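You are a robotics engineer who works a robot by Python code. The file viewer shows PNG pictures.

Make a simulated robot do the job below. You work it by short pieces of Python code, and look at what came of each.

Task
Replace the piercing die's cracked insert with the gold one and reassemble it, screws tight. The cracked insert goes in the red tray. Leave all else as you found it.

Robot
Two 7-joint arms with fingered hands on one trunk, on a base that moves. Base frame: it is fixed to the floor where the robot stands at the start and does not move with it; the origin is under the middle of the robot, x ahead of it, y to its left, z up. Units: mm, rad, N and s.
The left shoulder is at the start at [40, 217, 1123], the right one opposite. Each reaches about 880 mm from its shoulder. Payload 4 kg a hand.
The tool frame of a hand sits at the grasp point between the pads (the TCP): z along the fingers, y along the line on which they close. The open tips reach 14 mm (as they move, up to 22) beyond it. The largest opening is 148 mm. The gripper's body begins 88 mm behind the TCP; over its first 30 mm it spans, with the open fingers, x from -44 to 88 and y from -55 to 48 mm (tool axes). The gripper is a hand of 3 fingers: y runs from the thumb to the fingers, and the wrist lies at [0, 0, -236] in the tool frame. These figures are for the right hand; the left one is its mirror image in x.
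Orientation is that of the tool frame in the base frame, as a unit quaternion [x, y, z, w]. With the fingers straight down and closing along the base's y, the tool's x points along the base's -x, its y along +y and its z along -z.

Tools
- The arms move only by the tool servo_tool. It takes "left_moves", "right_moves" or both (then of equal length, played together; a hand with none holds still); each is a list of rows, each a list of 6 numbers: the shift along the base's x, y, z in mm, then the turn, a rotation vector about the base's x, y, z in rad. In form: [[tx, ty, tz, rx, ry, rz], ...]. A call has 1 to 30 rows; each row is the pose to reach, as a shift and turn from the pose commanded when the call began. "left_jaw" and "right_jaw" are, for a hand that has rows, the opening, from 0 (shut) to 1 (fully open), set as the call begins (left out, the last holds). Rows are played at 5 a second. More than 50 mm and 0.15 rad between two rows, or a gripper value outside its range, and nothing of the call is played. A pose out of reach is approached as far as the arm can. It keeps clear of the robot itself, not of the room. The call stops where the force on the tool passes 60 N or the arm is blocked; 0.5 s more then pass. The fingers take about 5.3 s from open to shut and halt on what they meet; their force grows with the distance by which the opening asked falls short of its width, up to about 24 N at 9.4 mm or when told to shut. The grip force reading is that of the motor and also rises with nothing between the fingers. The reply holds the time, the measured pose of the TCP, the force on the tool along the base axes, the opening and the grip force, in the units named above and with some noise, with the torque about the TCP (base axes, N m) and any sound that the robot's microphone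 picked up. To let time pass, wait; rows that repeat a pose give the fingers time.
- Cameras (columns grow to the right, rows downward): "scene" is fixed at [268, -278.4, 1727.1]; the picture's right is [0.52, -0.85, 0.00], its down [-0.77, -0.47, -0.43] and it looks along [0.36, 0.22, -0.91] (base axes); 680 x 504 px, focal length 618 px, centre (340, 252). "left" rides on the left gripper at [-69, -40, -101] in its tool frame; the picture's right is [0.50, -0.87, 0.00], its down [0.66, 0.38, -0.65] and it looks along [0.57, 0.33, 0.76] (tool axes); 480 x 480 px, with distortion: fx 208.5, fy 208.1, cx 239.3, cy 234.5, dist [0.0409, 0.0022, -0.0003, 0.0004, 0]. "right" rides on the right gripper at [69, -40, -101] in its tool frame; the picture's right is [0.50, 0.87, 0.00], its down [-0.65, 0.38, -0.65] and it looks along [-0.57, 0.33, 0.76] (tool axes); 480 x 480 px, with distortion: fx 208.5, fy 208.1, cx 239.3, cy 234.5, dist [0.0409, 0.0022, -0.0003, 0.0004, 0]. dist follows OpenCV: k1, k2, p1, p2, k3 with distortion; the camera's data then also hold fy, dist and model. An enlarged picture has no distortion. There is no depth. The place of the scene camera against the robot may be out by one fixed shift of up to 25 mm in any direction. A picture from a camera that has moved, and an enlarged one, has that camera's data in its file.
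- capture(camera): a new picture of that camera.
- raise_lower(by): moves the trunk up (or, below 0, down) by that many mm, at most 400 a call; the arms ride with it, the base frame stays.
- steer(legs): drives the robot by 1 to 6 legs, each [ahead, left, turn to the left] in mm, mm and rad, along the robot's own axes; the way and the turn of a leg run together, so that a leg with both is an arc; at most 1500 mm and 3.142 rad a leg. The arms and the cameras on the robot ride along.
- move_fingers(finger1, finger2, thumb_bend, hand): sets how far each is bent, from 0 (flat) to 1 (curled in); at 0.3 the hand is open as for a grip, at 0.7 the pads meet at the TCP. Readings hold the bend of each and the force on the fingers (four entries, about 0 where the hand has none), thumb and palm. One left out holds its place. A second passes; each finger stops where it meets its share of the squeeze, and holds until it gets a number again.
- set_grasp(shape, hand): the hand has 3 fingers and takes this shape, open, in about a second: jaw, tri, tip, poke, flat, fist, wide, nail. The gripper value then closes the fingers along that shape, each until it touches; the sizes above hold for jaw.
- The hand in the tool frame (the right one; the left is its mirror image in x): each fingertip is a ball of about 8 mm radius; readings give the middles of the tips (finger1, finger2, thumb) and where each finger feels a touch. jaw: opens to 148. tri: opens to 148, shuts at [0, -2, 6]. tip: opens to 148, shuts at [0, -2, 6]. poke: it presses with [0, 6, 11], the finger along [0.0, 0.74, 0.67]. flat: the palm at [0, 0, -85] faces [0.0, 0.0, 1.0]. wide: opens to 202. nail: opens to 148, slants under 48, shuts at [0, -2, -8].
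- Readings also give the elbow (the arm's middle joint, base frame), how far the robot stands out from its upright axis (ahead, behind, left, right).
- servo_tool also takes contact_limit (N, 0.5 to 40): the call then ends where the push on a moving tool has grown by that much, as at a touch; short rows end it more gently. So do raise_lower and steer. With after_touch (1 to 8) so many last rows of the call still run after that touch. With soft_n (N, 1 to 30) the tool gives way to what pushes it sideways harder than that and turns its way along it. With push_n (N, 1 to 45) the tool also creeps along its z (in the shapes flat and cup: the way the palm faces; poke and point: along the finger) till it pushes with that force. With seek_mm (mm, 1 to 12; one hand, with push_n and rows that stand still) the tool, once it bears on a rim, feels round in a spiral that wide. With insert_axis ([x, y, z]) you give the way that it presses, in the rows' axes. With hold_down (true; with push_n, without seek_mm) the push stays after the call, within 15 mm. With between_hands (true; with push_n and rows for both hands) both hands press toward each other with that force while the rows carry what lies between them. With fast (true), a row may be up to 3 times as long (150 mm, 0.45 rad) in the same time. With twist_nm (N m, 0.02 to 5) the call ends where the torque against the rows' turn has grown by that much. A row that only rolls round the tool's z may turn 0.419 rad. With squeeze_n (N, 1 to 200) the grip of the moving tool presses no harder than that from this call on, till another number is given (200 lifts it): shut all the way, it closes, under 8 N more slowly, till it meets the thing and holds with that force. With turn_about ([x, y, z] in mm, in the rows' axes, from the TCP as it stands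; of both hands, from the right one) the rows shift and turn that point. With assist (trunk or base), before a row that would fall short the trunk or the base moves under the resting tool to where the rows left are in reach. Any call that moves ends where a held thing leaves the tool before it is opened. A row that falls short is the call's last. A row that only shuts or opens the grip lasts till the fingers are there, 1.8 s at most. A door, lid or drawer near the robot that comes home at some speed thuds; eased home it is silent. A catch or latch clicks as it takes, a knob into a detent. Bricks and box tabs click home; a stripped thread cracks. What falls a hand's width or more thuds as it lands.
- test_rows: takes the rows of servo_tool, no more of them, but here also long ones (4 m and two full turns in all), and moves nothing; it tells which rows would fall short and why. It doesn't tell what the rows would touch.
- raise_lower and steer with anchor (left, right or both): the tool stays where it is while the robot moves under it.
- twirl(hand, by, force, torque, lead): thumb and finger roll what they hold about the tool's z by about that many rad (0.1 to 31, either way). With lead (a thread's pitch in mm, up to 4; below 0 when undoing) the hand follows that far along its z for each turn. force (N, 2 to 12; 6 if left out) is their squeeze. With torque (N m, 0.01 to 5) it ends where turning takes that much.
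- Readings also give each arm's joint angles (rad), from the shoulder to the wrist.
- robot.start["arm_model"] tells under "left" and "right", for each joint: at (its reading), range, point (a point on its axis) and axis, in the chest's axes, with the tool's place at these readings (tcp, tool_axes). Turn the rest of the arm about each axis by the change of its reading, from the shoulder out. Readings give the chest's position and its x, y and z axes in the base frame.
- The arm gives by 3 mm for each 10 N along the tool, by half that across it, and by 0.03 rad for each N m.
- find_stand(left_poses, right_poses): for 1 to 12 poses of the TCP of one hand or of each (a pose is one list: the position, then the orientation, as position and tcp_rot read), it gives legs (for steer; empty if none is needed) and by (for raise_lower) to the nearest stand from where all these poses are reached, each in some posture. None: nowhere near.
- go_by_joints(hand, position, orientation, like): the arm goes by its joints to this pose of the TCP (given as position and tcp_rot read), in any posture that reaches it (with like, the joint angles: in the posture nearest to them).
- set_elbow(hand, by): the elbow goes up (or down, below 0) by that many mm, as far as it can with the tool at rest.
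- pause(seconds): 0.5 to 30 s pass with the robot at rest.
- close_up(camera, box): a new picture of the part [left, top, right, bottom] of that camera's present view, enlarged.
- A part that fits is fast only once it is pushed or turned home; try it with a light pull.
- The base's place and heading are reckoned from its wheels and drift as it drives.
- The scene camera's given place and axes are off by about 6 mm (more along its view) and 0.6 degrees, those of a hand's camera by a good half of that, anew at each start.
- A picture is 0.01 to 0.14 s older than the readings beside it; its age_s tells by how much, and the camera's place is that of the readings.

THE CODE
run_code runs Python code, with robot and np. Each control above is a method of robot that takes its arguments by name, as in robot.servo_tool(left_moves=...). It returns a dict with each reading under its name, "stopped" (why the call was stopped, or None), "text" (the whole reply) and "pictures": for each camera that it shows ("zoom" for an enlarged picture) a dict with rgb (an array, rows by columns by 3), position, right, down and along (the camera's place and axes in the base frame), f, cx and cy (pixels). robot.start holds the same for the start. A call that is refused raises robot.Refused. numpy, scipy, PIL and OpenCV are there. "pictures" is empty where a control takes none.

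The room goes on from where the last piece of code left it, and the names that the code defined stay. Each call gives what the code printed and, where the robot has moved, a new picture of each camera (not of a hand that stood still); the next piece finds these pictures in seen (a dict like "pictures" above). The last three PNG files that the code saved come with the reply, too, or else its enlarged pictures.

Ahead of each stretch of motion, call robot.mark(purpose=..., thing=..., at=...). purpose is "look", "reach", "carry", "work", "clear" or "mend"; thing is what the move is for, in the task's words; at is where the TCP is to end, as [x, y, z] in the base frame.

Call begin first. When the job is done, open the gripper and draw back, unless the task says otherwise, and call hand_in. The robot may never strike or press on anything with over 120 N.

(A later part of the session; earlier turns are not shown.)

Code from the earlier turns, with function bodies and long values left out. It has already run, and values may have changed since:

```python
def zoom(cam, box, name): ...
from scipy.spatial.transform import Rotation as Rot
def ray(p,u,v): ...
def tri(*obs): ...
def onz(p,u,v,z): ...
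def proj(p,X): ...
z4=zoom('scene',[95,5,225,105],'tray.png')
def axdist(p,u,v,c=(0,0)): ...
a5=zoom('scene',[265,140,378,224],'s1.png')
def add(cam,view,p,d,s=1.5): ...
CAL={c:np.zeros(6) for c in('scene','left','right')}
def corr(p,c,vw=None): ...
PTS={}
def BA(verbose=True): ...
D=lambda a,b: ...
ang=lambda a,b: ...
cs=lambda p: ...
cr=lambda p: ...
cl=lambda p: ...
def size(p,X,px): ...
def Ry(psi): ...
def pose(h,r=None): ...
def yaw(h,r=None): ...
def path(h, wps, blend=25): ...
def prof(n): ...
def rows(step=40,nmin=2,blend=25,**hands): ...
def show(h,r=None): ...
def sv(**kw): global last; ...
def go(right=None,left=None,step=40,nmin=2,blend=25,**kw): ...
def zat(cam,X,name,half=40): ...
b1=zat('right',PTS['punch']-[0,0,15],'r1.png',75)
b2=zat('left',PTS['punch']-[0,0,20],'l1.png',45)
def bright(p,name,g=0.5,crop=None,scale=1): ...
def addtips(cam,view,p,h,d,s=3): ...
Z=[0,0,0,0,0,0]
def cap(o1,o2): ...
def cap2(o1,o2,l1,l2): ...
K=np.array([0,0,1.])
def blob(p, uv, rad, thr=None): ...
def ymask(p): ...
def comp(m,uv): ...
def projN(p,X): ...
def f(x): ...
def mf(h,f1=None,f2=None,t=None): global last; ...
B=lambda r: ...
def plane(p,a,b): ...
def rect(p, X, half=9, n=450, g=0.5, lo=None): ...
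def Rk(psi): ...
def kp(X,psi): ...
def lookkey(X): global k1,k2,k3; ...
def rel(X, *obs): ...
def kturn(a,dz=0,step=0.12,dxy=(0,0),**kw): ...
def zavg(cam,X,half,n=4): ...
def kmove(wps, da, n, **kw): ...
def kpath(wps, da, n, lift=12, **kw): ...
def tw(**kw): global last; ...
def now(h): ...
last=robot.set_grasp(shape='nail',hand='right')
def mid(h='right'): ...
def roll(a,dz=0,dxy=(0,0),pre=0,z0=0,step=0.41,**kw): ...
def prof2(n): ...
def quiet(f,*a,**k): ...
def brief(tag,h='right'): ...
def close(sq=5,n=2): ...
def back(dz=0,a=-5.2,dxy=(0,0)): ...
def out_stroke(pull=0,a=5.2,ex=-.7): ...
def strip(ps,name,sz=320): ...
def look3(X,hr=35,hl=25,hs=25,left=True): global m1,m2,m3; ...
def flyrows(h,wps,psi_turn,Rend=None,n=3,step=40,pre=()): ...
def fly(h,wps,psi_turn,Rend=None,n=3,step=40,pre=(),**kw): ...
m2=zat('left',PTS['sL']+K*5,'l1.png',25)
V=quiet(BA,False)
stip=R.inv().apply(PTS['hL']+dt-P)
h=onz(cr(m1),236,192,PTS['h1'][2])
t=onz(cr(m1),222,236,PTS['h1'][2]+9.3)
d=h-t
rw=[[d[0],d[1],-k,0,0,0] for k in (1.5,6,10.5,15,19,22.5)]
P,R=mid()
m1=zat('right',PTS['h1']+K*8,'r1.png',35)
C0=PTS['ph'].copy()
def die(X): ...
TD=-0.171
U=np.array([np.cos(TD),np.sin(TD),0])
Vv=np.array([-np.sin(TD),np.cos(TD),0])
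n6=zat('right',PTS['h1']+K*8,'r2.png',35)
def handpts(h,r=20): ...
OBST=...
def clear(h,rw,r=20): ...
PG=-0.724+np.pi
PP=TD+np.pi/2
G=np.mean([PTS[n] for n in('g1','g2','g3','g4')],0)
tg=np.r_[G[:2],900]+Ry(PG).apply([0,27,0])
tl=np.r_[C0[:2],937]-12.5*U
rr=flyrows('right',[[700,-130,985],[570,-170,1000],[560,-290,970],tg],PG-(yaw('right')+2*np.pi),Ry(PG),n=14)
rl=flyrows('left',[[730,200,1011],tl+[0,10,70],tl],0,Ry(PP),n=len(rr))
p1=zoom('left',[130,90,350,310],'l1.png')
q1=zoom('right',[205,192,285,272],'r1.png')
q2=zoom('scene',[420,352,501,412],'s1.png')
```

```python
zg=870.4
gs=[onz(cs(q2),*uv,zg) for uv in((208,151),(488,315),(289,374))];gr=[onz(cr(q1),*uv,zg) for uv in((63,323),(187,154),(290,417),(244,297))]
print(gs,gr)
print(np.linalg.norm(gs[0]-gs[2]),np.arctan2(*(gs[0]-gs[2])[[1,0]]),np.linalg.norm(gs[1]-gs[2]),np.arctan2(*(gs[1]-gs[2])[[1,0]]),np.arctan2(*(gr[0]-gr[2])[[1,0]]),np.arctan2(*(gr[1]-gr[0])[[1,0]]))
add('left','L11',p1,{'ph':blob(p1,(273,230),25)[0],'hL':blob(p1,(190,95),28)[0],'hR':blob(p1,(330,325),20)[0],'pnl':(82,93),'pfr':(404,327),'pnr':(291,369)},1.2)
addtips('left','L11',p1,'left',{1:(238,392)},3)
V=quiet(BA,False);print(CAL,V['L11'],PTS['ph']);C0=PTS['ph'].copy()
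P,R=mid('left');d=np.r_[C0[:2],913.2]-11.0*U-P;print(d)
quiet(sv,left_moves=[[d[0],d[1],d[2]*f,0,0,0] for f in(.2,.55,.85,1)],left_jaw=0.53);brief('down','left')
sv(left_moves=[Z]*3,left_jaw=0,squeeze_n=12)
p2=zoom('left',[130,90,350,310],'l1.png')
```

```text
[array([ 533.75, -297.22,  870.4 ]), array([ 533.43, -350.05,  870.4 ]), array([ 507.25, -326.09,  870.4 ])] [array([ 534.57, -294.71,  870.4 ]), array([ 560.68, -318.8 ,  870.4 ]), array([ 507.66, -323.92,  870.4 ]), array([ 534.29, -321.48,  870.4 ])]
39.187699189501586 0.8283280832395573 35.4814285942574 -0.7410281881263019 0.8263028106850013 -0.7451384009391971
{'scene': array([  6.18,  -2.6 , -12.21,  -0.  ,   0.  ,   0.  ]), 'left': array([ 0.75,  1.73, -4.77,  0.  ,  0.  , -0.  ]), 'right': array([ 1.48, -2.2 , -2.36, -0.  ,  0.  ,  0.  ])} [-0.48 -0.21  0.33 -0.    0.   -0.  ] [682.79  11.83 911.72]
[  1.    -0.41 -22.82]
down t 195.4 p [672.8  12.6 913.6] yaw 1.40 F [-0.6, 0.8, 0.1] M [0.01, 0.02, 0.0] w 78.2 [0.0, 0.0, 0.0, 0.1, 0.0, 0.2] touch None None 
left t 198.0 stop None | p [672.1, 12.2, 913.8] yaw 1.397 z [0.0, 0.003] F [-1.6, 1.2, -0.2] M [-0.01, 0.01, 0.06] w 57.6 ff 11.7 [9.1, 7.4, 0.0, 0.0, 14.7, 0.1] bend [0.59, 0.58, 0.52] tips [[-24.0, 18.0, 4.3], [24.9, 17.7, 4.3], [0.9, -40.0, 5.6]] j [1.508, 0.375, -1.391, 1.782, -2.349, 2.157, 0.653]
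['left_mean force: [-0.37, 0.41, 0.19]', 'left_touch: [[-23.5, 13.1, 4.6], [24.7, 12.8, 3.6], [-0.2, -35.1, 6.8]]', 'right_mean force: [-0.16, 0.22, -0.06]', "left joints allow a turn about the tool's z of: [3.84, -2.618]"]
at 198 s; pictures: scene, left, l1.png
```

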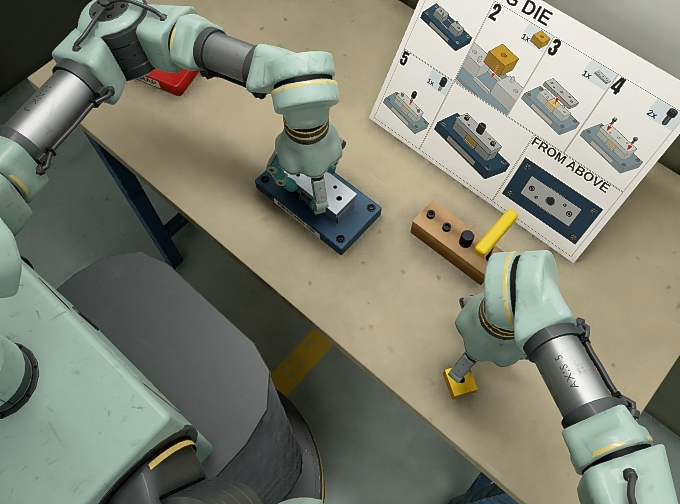

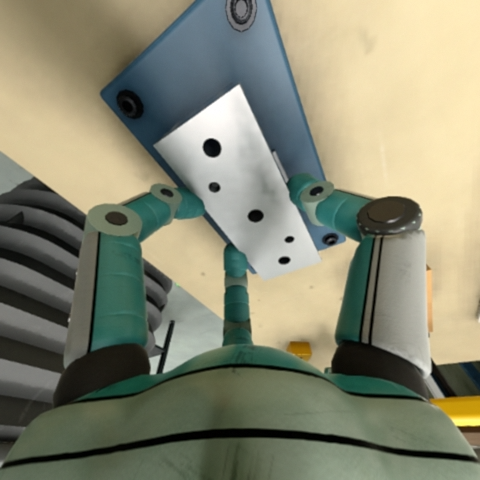

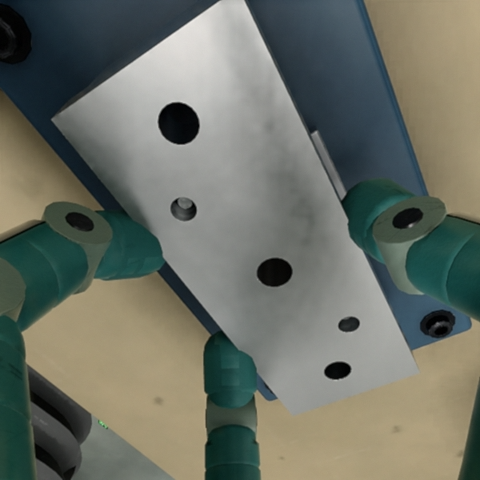

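```python
st_plate=last;PL0=mid('left')
robot.mark(purpose="carry", thing="die plate", at=[703,195,863])
sv(left_moves=[[0,0,z,0,0,0] for z in (2,5,9,14,20,27,32,32)])
p3=zoom('left',[130,90,350,310],'l1.png')
p4=zoom('scene',[255,135,385,231],'s1.png')
```

```text
left t 199.9 stop None | p [670.6, 13.5, 945.2] yaw 1.397 z [-0.004, 0.002] F [-0.4, 0.7, -6.0] M [0.03, 0.06, 0.01] w 56.1 ff 12.3 [7.2, 6.5, 0.0, 0.0, 13.7, 0.0] bend [0.6, 0.6, 0.52] tips [[-22.2, 18.1, 3.8], [21.8, 18.3, 4.1], [-0.8, -40.8, 5.3]] j [1.574, 0.37, -1.377, 1.77, -2.304, 2.197, 0.632]
['left_touch: [[-21.6, 12.7, 4.0], [21.6, 12.6, 4.0], [0.2, -36.0, 6.2]]', "left joints allow a turn about the tool's z of: [3.84, -2.793]"]
at 200 s; pictures: scene, left, l1.png, s1.png
```

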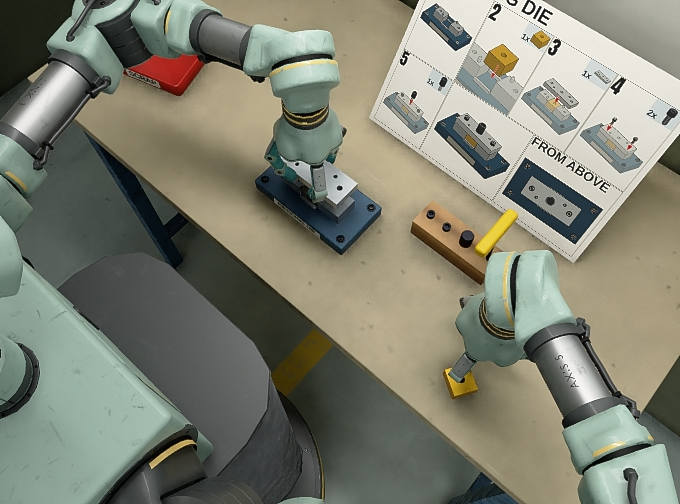

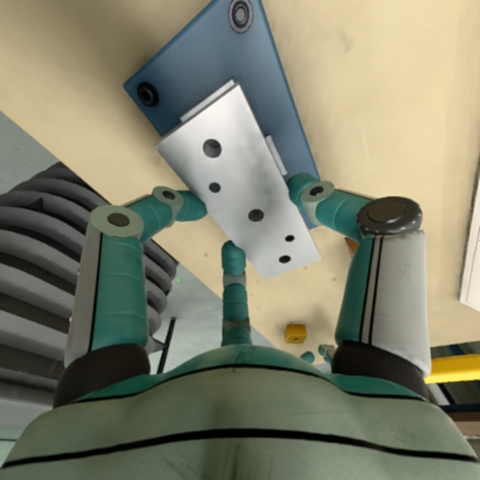

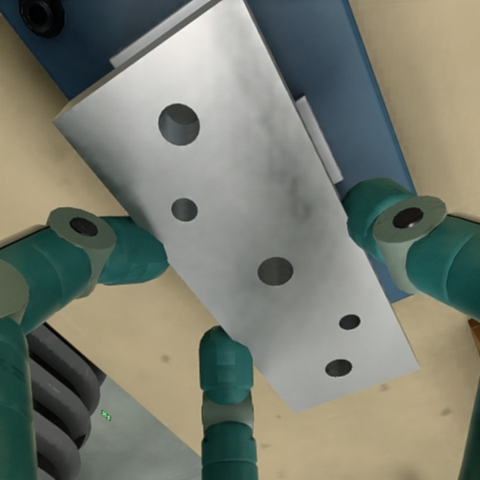

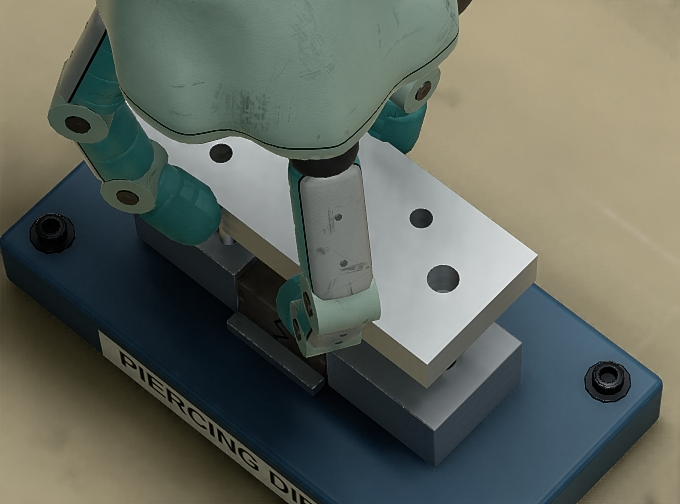

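```python
G=np.array([534.1,-322.2,870.4]);PG=0.827+np.pi/2
P,R=mid('left');PS=np.r_[(PL0[0]+190*Vv)[:2],871]
rl=flyrows('left',[P+60*Vv+K*10,PS+K*85,PS+K*50,PS],0,Ry(PP),n=10,step=35)
tg=np.r_[G[:2],897]+Ry(PG).apply([0,26,0])
rr=flyrows('right',[tg],PG-yaw('right'),Ry(PG),n=len(rl))
quiet(sv,left_moves=rl,right_moves=rr);brief('fly','left');brief('fly')
sv(left_moves=[[0,0,-z,0,0,0] for z in (3,5.5,7.5,9,10.5,12)],contact_limit=6)
p3=zoom('left',[130,90,350,310],'l1.png')
p4=zoom('scene',[265,140,378,224],'s1.png')
```

```text
fly t 203.6 p [704.9 201.  870.5] yaw 1.40 F [0.2, 0.8, -7.0] M [0.02, 0.08, -0.02] w 56.4 [8.0, 6.7, 0.0, 0.0, 14.9, 0.0] touch [[-21.9, 12.2, 4.3], [23.3, 12.0, 3.8], [0.3, -36.1, 6.4]] None 
fly t 203.6 p [ 515.2 -341.8  897. ] yaw 2.40 F [-0.3, 0.5, -0.1] M [-0.02, -0.04, -0.01] w 21.7 [0.0, 0.0, 0.0, 0.0, 0.0, 0.0] touch None None 
left t 205.3 stop stopped in row 6 (left hand): the force on the tool changed by as much as was asked; the commanded pose now lies on the row's line, as far along as the tool got | p [703.9, 200.9, 863.9] yaw 1.397 z [0.009, 0.002] F [0.3, 0.2, -4.0] M [-0.01, 0.01, 0.02] w 56.8 ff 12.5 [8.4, 6.5, 0.1, 0.1, 15.2, 0.0] bend [0.6, 0.6, 0.52] tips [[-22.6, 16.8, 3.7], [22.9, 16.0, 3.8], [-0.4, -41.4, 6.0]] j [1.41, 0.855, -1.415, 1.918, -2.334, 2.004, 0.394]
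['left_touch: [[-22.1, 12.6, 4.2], [23.2, 11.7, 4.2], [0.0, -37.3, 6.0]]', "left joints allow a turn about the tool's z of: [3.665, -2.967]", "stopped in row 6 (left hand): the force on the tool changed by as much as was asked; the commanded pose now lies on the row's line, as far along as the tool got"]
at 205 s; pictures: scene, right, left, l1.png, s1.png
```

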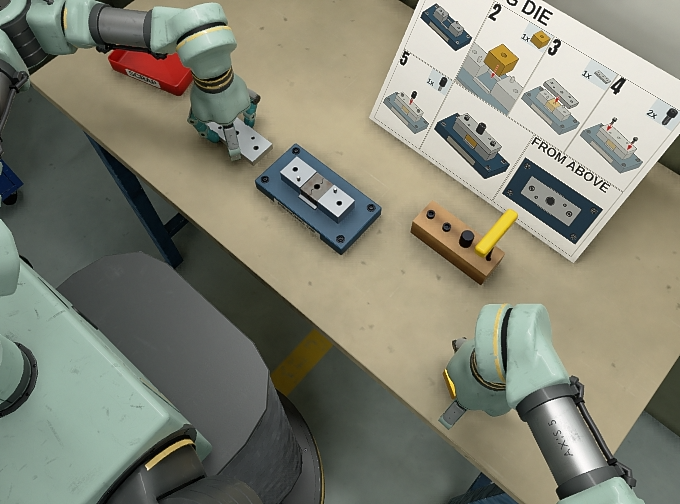

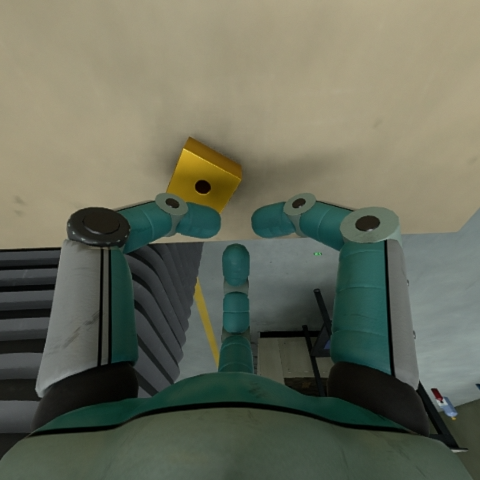

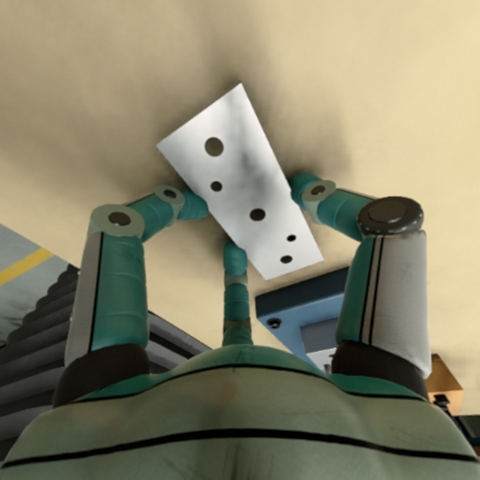

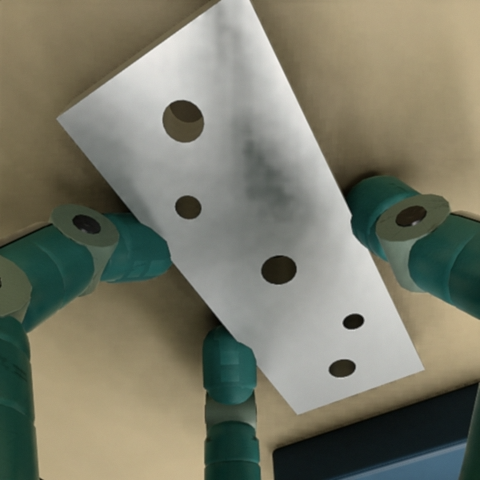

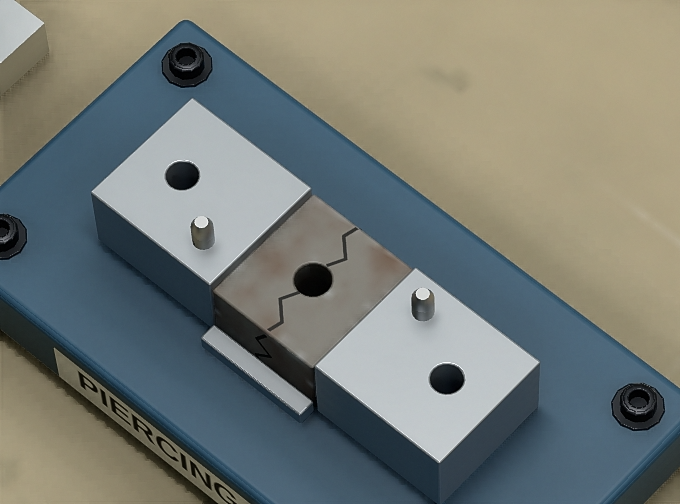

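```python
st_pset=last;PL1=mid('left');p_open=p4
for n,uv in {'Lnl':(92,193),'Lfl':(193,99),'Lfr':(311,189),'Lnr':(210,287),'Rnl':(317,365),'Rfl':(416,269),'Rfr':(540,363),'Rnr':(440,461),'inl':(214,290),'ifl':(313,195),'ifr':(412,271),'inr':(314,366),'ih':(313,279),'tL':(182,175),'tR':(447,378.5)}.items(): print(n,die(onz(cs(p4),*uv,898.7)))
print('dowel tops',[(z,proj(cs(p4),np.r_[PTS['dL'][:2],z])) for z in(904,906,908)])
print('tray',[onz(cs(z4),*uv,848.5) for uv in((105,332),(442,464),(595,268))],[onz(cs(z4),*uv,885) for uv in((77,268),(425,412),(582,200),(243,70))])
robot.mark(purpose="clear", thing="die plate", at=[704,201,900])
quiet(sv,left_moves=[[0,0,-.6,0,0,0]]*3+[[0,0,z,0,0,0] for z in(3,14,34)],left_jaw=0.55);brief('up','left')
p5=zoom('left',[130,90,350,310],'l2.png')
robot.mark(purpose="reach", thing="cracked insert", at=[661,16,898])
P,R=mid('left');tl=np.r_[C0[:2],932]-26*U
fly('left',[P+K*50-20*Vv,tl+K*35+20*Vv,tl],0,Ry(PP),n=8,left_jaw=0.3,squeeze_n=9)
mf('left',B(11),B(11),B(60))
p6=zoom('left',[170,120,330,280],'l1.png')
```

```text
Lnl [-20.32  60.93 898.7 ]
Lfl [ 19.23  61.   898.7 ]
Lfr [ 19.07  17.89 898.7 ]
Lnr [-20.9   17.53 898.7 ]
Rnl [-19.81 -19.45 898.7 ]
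Rfl [ 18.95 -19.59 898.7 ]
Rfr [ 18.92 -62.74 898.7 ]
Rnr [-19.98 -62.26 898.7 ]
inl [-20.88  16.11 898.7 ]
ifl [ 18.03  16.23 898.7 ]
ifr [ 17.8 -19.2 898.7]
inr [-20.55 -19.07 898.7 ]
ih [ -1.22  -1.21 898.7 ]
tL [ -0.38  46.75 898.7 ]
tR [ -0.52 -47.57 898.7 ]
dowel tops [(904, array([202.28, 227.22])), (906, array([201.81, 223.18])), (908, array([201.34, 219.12]))]
tray [array([719.29, 481.72, 848.5 ]), array([735.56, 339.25, 848.5 ]), array([837.26, 346.7 , 848.5 ])] [array([718.07, 477.8 , 885.  ]), array([731.27, 332.53, 885.  ]), array([837.01, 343.67, 885.  ]), array([822.41, 487.59, 885.  ])]
up t 208.0 p [704.3 200.1 898.3] yaw 1.40 F [0.0, -0.3, 0.8] M [0.0, -0.01, -0.02] w 82.3 [0.0, 0.0, 0.1, 0.0, 0.1, 0.1] touch None None 
fly t 210.9 p [657.9  15.7 931.6] yaw 1.40 F [0.1, -0.3, 0.2] M [0.01, 0.04, -0.02] w 43.4 [0.0, 0.0, 0.1, 0.0, 0.0, 0.0] touch None None 
left t 212.3 stop None | p [658.2, 16.2, 931.2] yaw 1.399 z [-0.0, -0.003] F [0.4, 0.2, 0.1] M [0.01, -0.01, 0.01] w 55.8 ff 0.0 [0.0, 0.0, 0.1, 0.0, 0.0, 0.0] bend [0.64, 0.64, 0.44] tips [[-15.0, 9.1, 7.6], [15.5, 9.3, 8.1], [0.0, -61.3, 6.9]] j [1.548, 0.389, -1.388, 1.84, -2.306, 2.166, 0.702]
['left_mean force: [-0.17, -0.12, -0.23]', 'right_mean force: [-0.11, -0.01, 0.02]']
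at 212 s; pictures: scene, left, l2.png, l1.png
```

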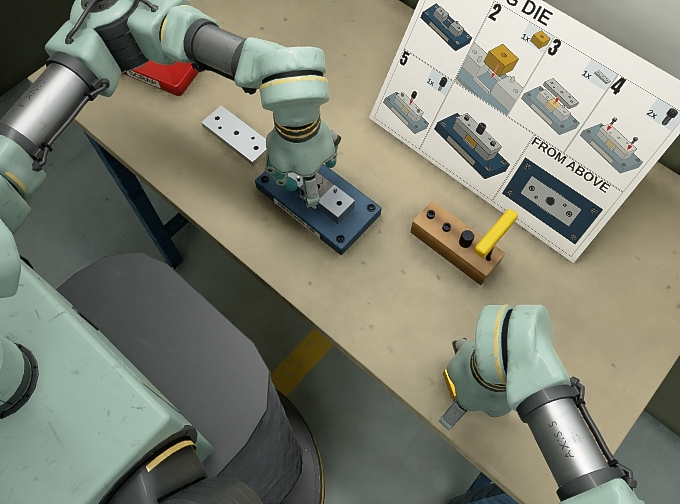

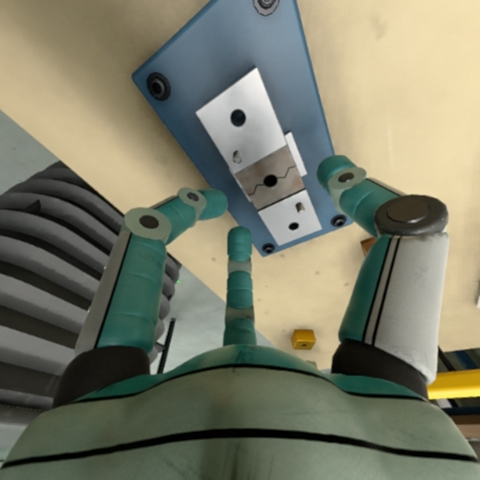

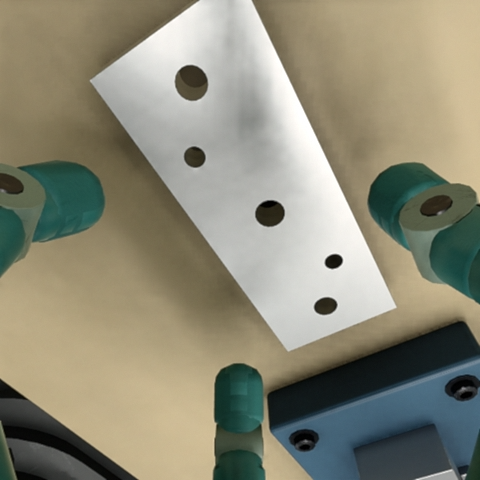

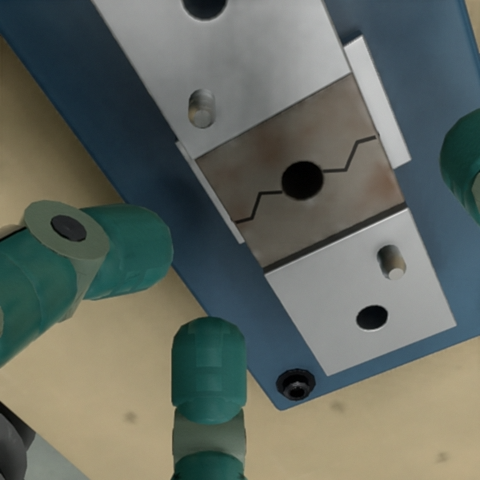

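```python
print(robot.test_rows(left_moves=[Z])['text'])
for n,a,b in (('ih',(313,279),(302,180)),('tR',(447,378.5),(372,317.5)),('Rfr',(540,363),(456,326)),('Rnr',(440,461),(328,376)),('Rnl',(317,365),(265,274)),('Rfl',(416,269),(408,207)),('Lfr',(311,189),(351,73)),('Lnr',(210,287),(195,158)),('rail nl',(201,335),(176,142)),('rail nr',(302,413),(239,243)),('dRtop',(423,295),(396,274))):
    x=tri((cs(p_open),*a),(cl(p6),*b));print(n,die(x[0]),x[1])
print([die(onz(cl(p6),*uv,881)) for uv in((344,44),(361,35),(394,168),(411,161))])
print(die(mid('left')[0]))
```

```text
every row is in reach
left fingertips at the last pose, as now bent (base frame): [[652.0, 33.0, 925.0], [646.0, 2.0, 924.0], [717.0, 6.0, 925.0]]
ih [ -0.43   0.09 896.02] [0.4, 0.4]
tR [ -0.44 -47.07 897.65] [0.4, 0.4]
Rfr [ 19.18 -62.19 897.34] [0.3, 0.3]
Rnr [-19.98 -61.83 897.86] [0.4, 0.4]
Rnl [-19.83 -18.86 897.75] [0.4, 0.4]
Rfl [ 19.32 -18.87 897.13] [0.3, 0.3]
Lfr [ 18.95  18.34 898.04] [0.4, 0.4]
Lnr [-20.08  18.3  896.87] [0.1, 0.1]
rail nl [-26.02  17.8  879.96] [0.2, 0.2]
rail nr [-25.95 -17.81 878.94] [0.7, 0.7]
dRtop [ 10.46 -29.29 906.51] [0.3, 0.3]
[array([ 20.12,  18.89, 881.  ]), array([ 24.23,  18.76, 881.  ]), array([ 20.05, -16.28, 881.  ]), array([ 24.54, -16.61, 881.  ])]
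[-25.47  -0.08 931.51]
at 212 s; pictures: scene
```

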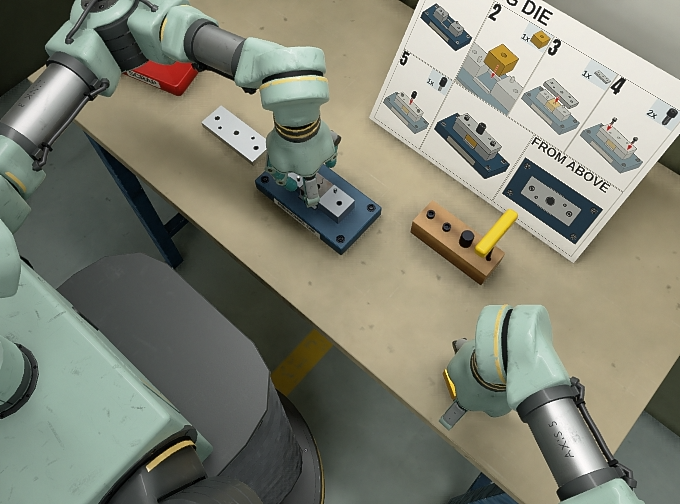

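```python
def W(u,v,z): return np.r_[(C0+u*U+v*Vv)[:2],z]
P,R=mid('left')
sv(left_moves=[list(W(u,0,z)-P)+[0,0,0] for u,z in((-25.5,926),(-25.5,916),(-25.3,906),(-24.5,899.5),(-23.2,897.4))])
print(die(mid('left')[0]))
```

```text
left t 213.7 stop None | p [659.3, 16.6, 897.2] yaw 1.398 z [0.001, -0.002] F [0.3, 0.1, 0.1] M [-0.02, 0.0, -0.01] w 54.4 ff 0.0 [0.0, 0.0, 0.0, 0.0, 0.0, 0.0] bend [0.68, 0.68, 0.42] tips [[-10.5, 5.3, 5.9], [10.3, 6.1, 5.9], [-0.5, -62.5, 6.2]] j [1.468, 0.391, -1.396, 1.843, -2.37, 2.138, 0.705]
["left joints allow a turn about the tool's z of: [3.84, -2.618]"]
[-23.72   0.73 897.86]
at 214 s; pictures: scene, left
```

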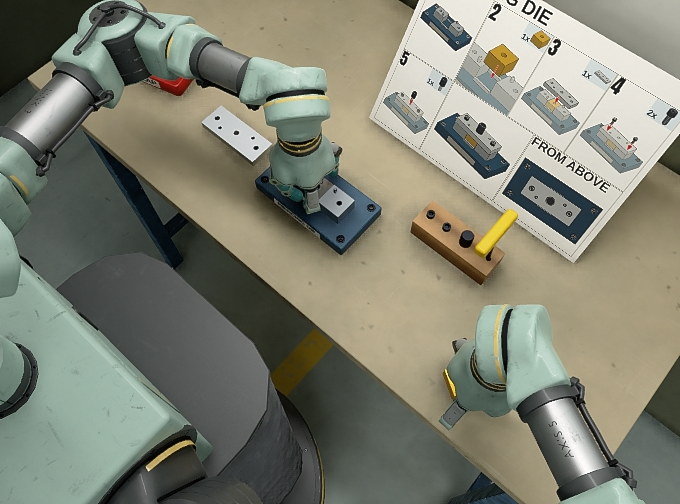

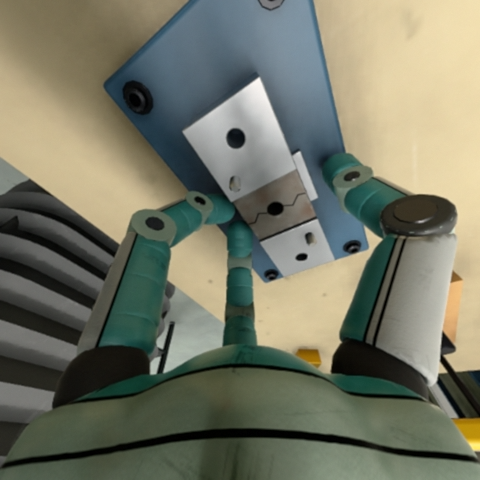

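```python
quiet(sv,left_moves=[list(3.6*U-0.6*Vv-0.5*K)+[0,0,0]]);brief('touch','left')
mf('left',t=B(36))
print(die(mid('left')[0]))
p6=zoom('left',[190,135,350,295],'l1.png')
```

```text
touch t 214.4 p [662.9  15.  896.5] yaw 1.40 F [-1.2, 0.4, 0.1] M [0.03, 0.05, -0.02] w 54.8 [0.7, 0.7, 0.1, 0.0, 0.1, 0.0] touch [[-10.1, -1.1, 5.6], [9.8, -0.8, 5.4], None] None 
left t 215.8 stop None | p [663.5, 15.4, 897.6] yaw 1.401 z [0.003, -0.003] F [2.5, 0.7, 1.6] M [0.01, 0.01, -0.05] w 37.8 ff 7.4 [2.5, 3.3, 0.0, 0.0, 8.2, 0.0] bend [0.67, 0.67, 0.52] tips [[-10.5, 8.2, 7.3], [9.5, 8.1, 6.2], [-0.2, -44.0, 7.2]] j [1.471, 0.386, -1.398, 1.824, -2.37, 2.135, 0.695]
['left_mean force: [-0.15, 0.33, 0.28]', 'left_touch: [[-11.2, 1.7, 6.5], [10.0, 2.4, 6.2], [0.3, -38.4, 6.6]]', 'right_mean force: [0.04, 0.2, 0.12]']
[-19.39  -0.06 897.39]
at 216 s; pictures: scene, left, l1.png
```

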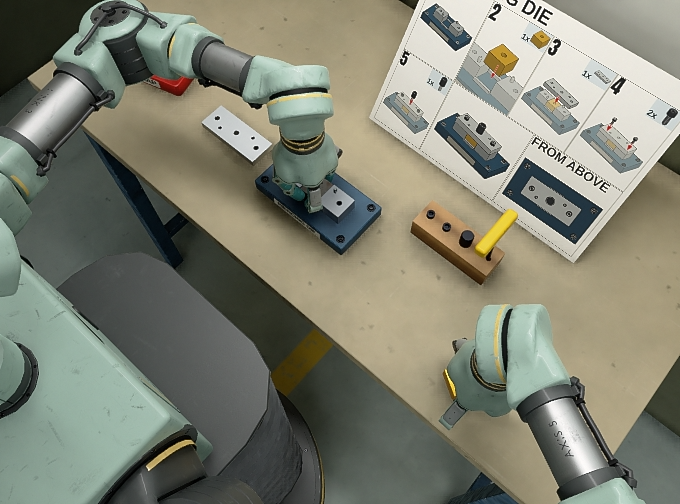

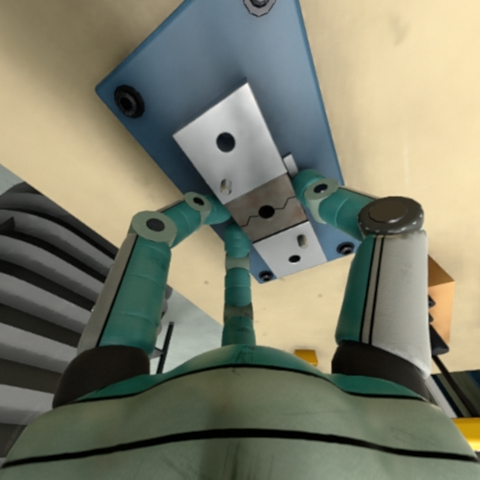

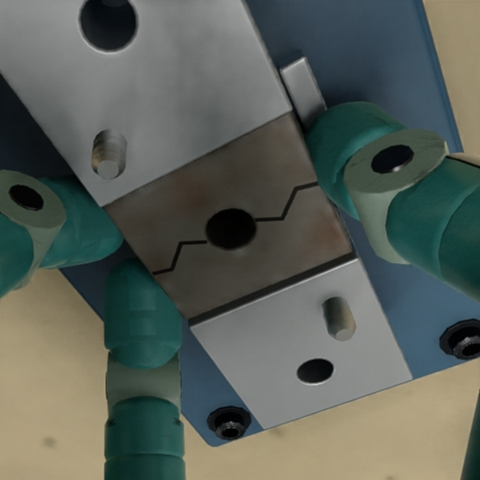

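```python
robot.mark(purpose="carry", thing="cracked insert", at=[774,431,874])
sv(left_moves=[list(0.8*U+K*z)+[0,0,0] for z in (2,6,12,20,30,41,48)])
p6=zoom('left',[190,135,350,295],'l1.png')
```

```text
left t 217.6 stop None | p [663.3, 13.9, 946.3] yaw 1.401 z [-0.0, -0.003] F [-0.2, -0.2, -2.3] M [0.02, 0.01, 0.02] w 37.7 ff 8.3 [4.3, 4.2, 0.0, 0.0, 8.4, 0.1] bend [0.67, 0.67, 0.52] tips [[-9.8, 7.5, 6.4], [11.2, 7.0, 7.0], [-0.2, -44.0, 7.2]] j [1.569, 0.38, -1.375, 1.805, -2.3, 2.192, 0.663]
['left_touch: [[-10.1, 1.8, 7.7], [10.9, 0.7, 7.0], [0.6, -39.1, 6.6]]', "left joints allow a turn about the tool's z of: [3.84, -2.618]"]
at 218 s; pictures: scene, left, l1.png
```

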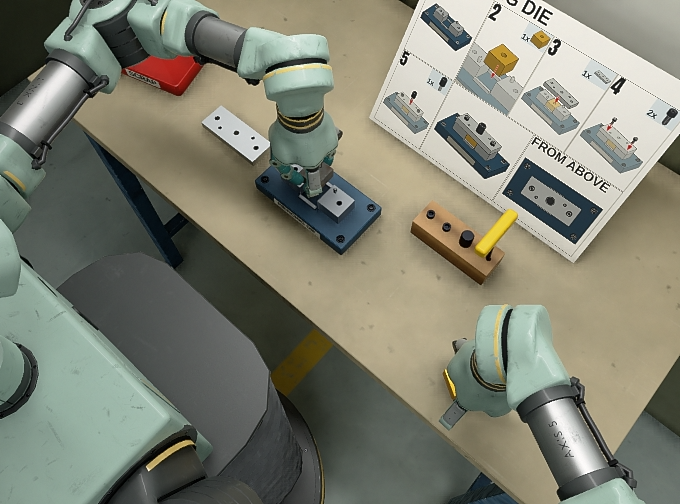

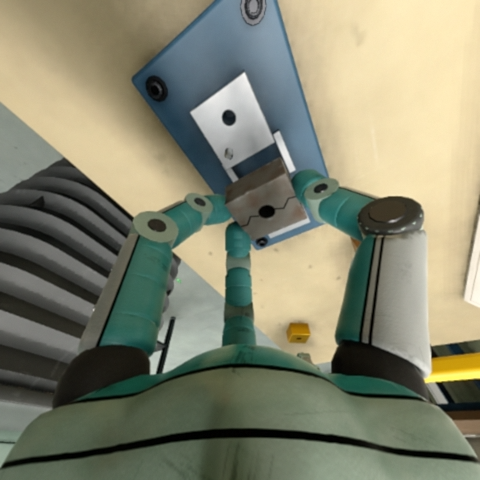

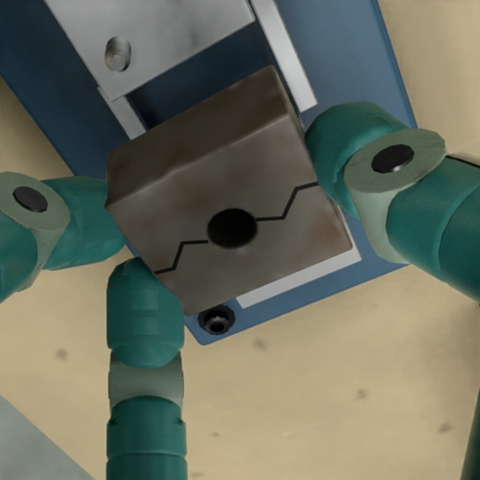

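```python
P,R=mid('left');TR=np.array([777,411,0.]);pt=0.15
tl=TR+K*912+Ry(pt).apply([0,21,0])
rl=flyrows('left',[P+[20,90,25],tl+[-8,-30,60],tl],pt-yaw('left'),Ry(pt),n=12)
print(len(rl),robot.test_rows(left_moves=rl)['text'])
quiet(sv,left_moves=rl);brief('fly','left')
p7=zoom('scene',[265,140,378,224],'s1.png')
p8=zoom('scene',[95,5,225,105],'s2.png')
```

```text
17 every row is in reach
left fingertips at the last pose, as now bent (base frame): [[783.0, 442.0, 904.0], [762.0, 438.0, 904.0], [781.0, 389.0, 904.0]]
fly t 222.4 p [772.9 432.  910.8] yaw 0.15 F [0.4, -0.4, -2.7] M [0.09, 0.01, 0.02] w 37.7 [4.2, 4.1, 0.0, 0.0, 8.2, 0.0] touch [[-10.5, 1.6, 7.1], [10.4, 1.5, 6.4], [-0.4, -39.2, 6.6]] None
at 222 s; pictures: scene, left, s1.png, s2.png
```

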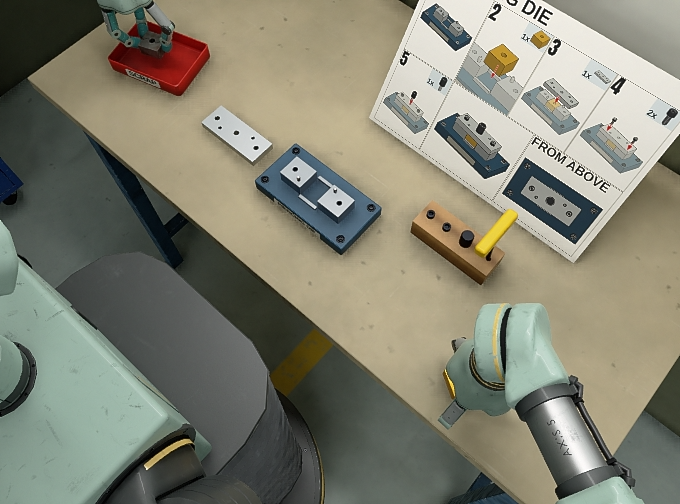

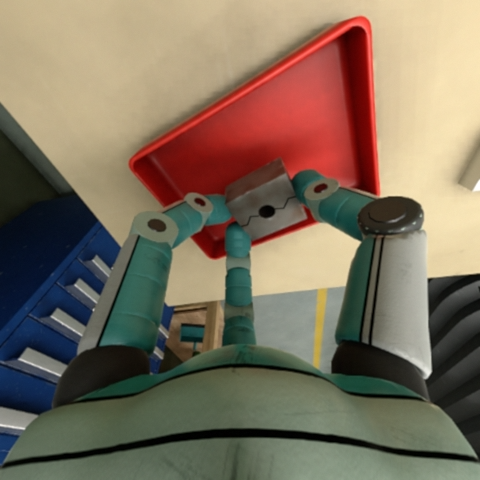

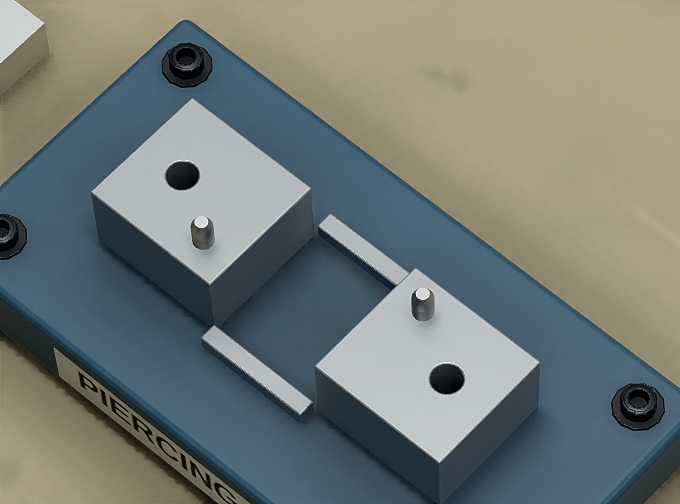

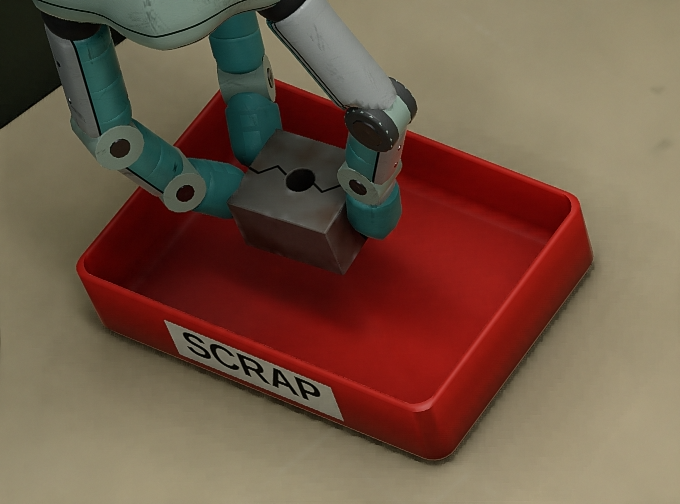

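```python
P,R=mid('left')
quiet(sv,left_moves=[[1,0,z-P[2],0,0,0] for z in(904,892,882)]);brief('down','left')
quiet(sv,left_moves=[[0,0,-z,0,0,0] for z in(3,6,8,10,12,14)],contact_limit=3);brief('set','left')
if last['stopped'] and mid('left')[0][2]<879:
    robot.mark(purpose="clear", thing="cracked insert", at=[704,201,900])
    quiet(mf,'left',t=B(55));brief('open','left')
p8=zoom('scene',[95,5,225,105],'s2.png')
```

```text
down t 223.4 p [774.8 433.4 881.7] yaw 0.15 F [-1.1, 0.5, -2.2] M [0.04, -0.04, -0.01] w 37.7 [4.2, 4.0, 0.0, 0.1, 8.3, 0.0] touch [[-11.0, 1.6, 7.1], [10.6, 1.0, 7.3], [0.2, -39.3, 7.1]] None 
set t 224.8 p [774.4 432.1 876.7] yaw 0.15 F [-0.1, 0.0, -1.8] M [0.04, 0.02, -0.01] w 37.7 [3.9, 4.7, 0.0, 0.1, 8.7, 0.0] touch [[-11.3, 1.3, 7.4], [9.9, 1.3, 5.7], [0.3, -39.3, 6.7]] stopped in row 5 (left hand): the force on the tool changed by as much as was asked; the commanded pose now lies on the row's line, as far along as the tool got ["stopped in row 5 (left hand): the force on the tool changed by as much as was asked; the commanded pose now lies on the row's line, as far along as the tool got"]
open t 225.7 p [774.  432.7 876.6] yaw 0.15 F [0.09, 0.59, -0.16] M [-0.01, 0.0, -0.01] w 48.0 [0.5, 0.4, 0.0, 0.1, 0.1, 0.1] touch [[-9.5, -4.6, 5.4], None, None] None
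at 226 s; pictures: scene, left, s2.png
```

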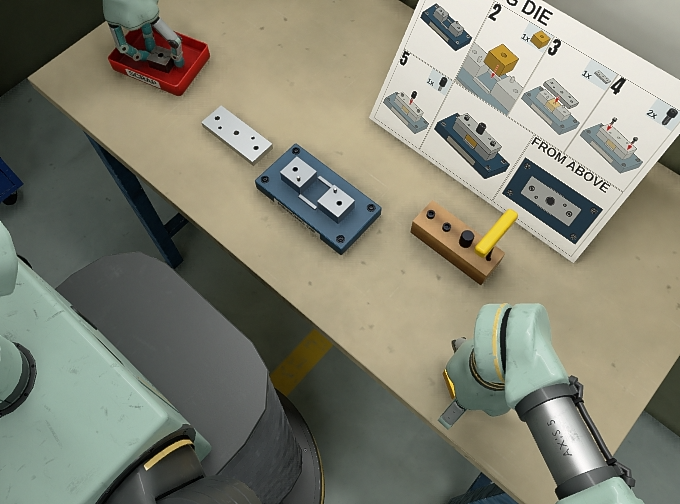

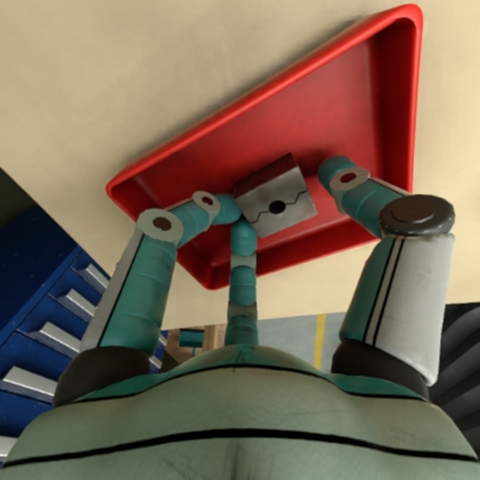

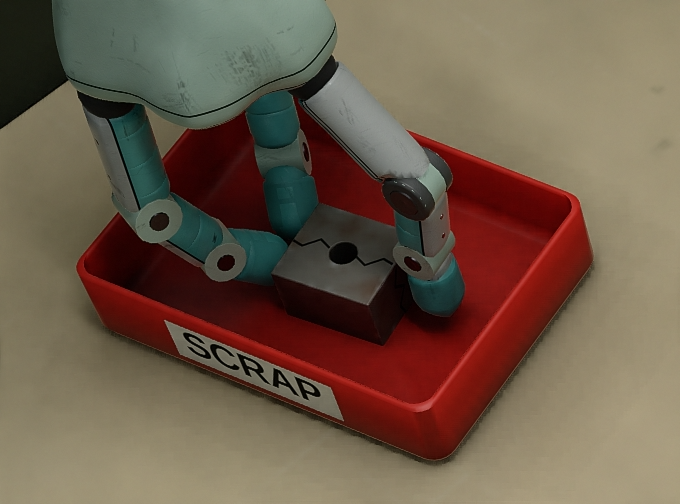

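```python
quiet(sv,left_moves=[[0,2.5,2,0,0,0],[0,2.5,14,0,0,0],[0,2,32,0,0,0],[-1,-2,50,0,0,.03]]);brief('up','left')
robot.mark(purpose="reach", thing="gold insert (right hand) and die plate (left hand)", at=[521,-336,871])
mf('right',B(11),B(11),B(60))
P,R=mid('left');tl=np.r_[PL1[0][:2],905]-1.5*U
fly('left',[P+[-10,-40,20],tl+[5,25,45],tl],PP-yaw('left'),Ry(PP),n=10,left_jaw=0.6)
show('right')
q1=zoom('right',[150,120,270,240],'r1.png')
p8=zoom('scene',[95,5,225,105],'s2.png')
```

```text
up t 227.1 p [773.1 430.1 926.5] yaw 0.18 F [0.0, -0.3, 0.8] M [-0.04, 0.02, 0.01] w 43.6 [0.0, 0.0, 0.0, 0.0, 0.1, 0.0] touch None None 
right t 228.5 stop None | p [514.3, -341.1, 898.3] yaw 2.401 z [-0.006, -0.004] F [-0.5, 0.4, -0.1] M [-0.01, 0.0, -0.01] w 37.6 ff 0.1 [0.0, 0.0, 0.1, 0.0, 0.0, 0.0] bend [0.72, 0.73, 0.39] tips [[10.6, 6.2, -5.6], [-9.2, 5.2, -5.2], [0.1, -44.4, 0.0]] j [2.002, 1.133, -2.077, 2.206, -1.988, 1.653, -0.487]
['left_mean force: [-0.01, -0.02, -0.09]', 'right_mean force: [-0.03, 0.27, -0.16]']
fly t 231.9 p [704.4 201.2 905.9] yaw 1.40 F [0.1, 0.5, -0.8] M [0.02, 0.0, -0.02] w 88.0 [0.1, 0.1, 0.0, 0.0, 0.0, 0.1] touch None None 
right t 231.9 stop None | p [513.6, -341.7, 895.8] yaw 2.401 z [-0.007, -0.002] F [0.3, -0.7, 0.3] M [0.03, 0.01, -0.02] w 53.9 ff 0.0 [0.0, 0.1, 0.0, 0.1, 0.1, 0.0] bend [0.68, 0.68, 0.42] tips [[10.0, 5.0, 5.7], [-10.3, 5.8, 6.0], [0.7, -61.8, 6.0]] j [2.002, 1.134, -2.077, 2.206, -1.988, 1.653, -0.487]
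at 232 s; pictures: scene, right, left, r1.png, s2.png
```

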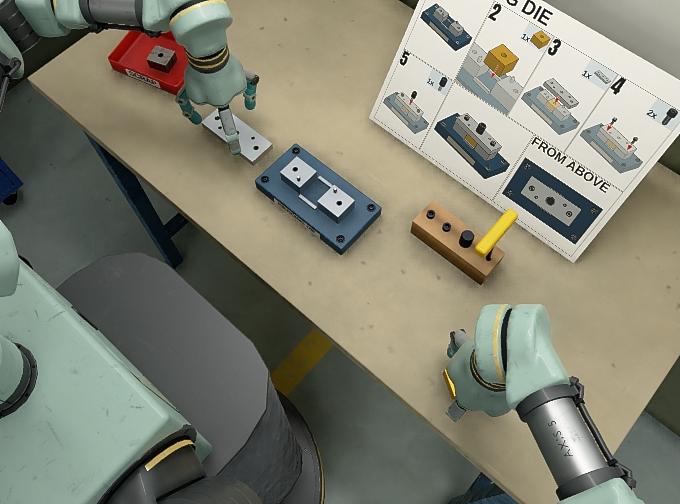

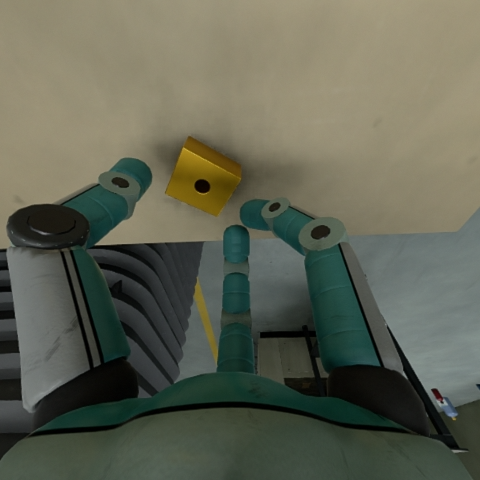

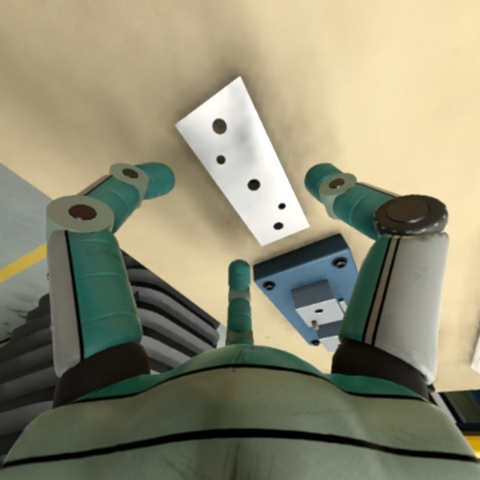

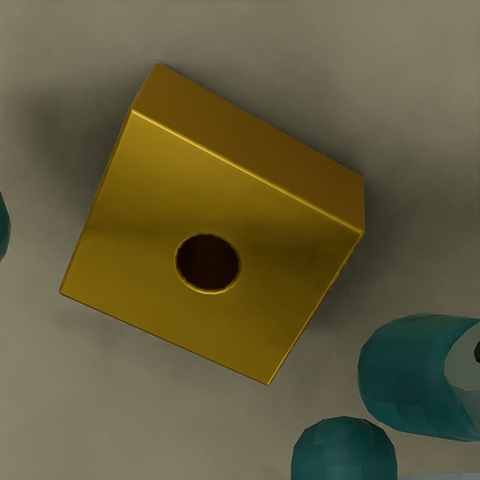

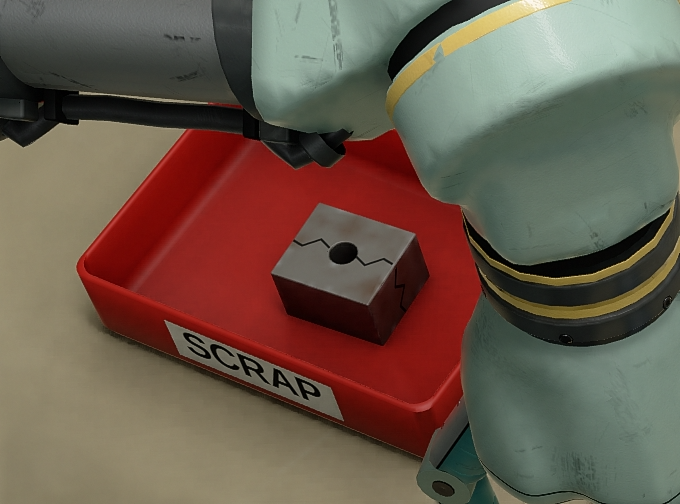

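```python
cn=[onz(cr(q1),*uv,870.4) for uv in((132,109),(365,234),(269,385),(59,293))];Gc=np.mean(cn,0)
print(Gc,[ (round(np.linalg.norm(cn[i]-cn[i-1]),1),round(np.arctan2(*(cn[i]-cn[i-1])[[1,0]]),3)) for i in range(4)],now('right')[0],mid()[0])
Gc=Gc+(mid()[0]-now('right')[0])*[1,1,0]
P,R=mid();yt=Ry(PG).apply([0,1,0]);rv=(Ry(PG)*R.inv()).as_rotvec()
quiet(sv,right_moves=[list(np.r_[(Gc+o*yt)[:2],z]-P)+list(rv) for o,z in((26.5,893),(26,885),(25.5,877),(24,872.5),(20.8,871.8))],squeeze_n=9);brief('down')
mf('right',t=B(36))
q2=zoom('right',[150,140,270,260],'r1.png')
```

```text
[ 534.68 -321.79  870.4 ] [(np.float64(35.7), np.float64(-0.746)), (np.float64(40.0), np.float64(-2.314)), (np.float64(35.4), np.float64(2.396)), (np.float64(40.0), np.float64(0.836))] [ 516.1  -341.24  897.99] [ 514.85 -341.47  896.9 ]
down t 233.3 p [ 518.9 -338.1  870.6] yaw 2.40 F [-0.1, -0.1, 0.1] M [-0.01, 0.0, 0.02] w 54.7 [0.2, 0.4, 0.0, 0.0, 0.1, 0.0] touch [None, [-10.1, -0.8, 6.3], None] None 
right t 234.6 stop None | p [517.7, -336.9, 871.2] yaw 2.401 z [-0.001, 0.003] F [-0.2, -0.9, 1.6] M [0.0, -0.04, -0.01] w 38.1 ff 6.3 [3.3, 3.4, 0.1, 0.1, 6.2, 0.0] bend [0.67, 0.68, 0.51] tips [[10.0, 5.8, 7.4], [-10.2, 5.6, 7.4], [0.4, -44.5, 5.4]] j [1.929, 1.121, -2.079, 2.201, -2.025, 1.587, -0.436]
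['left_mean force: [0.07, -0.18, -0.11]', 'right_mean force: [0.41, 0.15, 0.71]', 'right_touch: [[9.9, -0.2, 7.3], [-9.2, -0.7, 6.7], [0.2, -40.1, 5.4]]']
at 235 s; pictures: scene, right, r1.png
```

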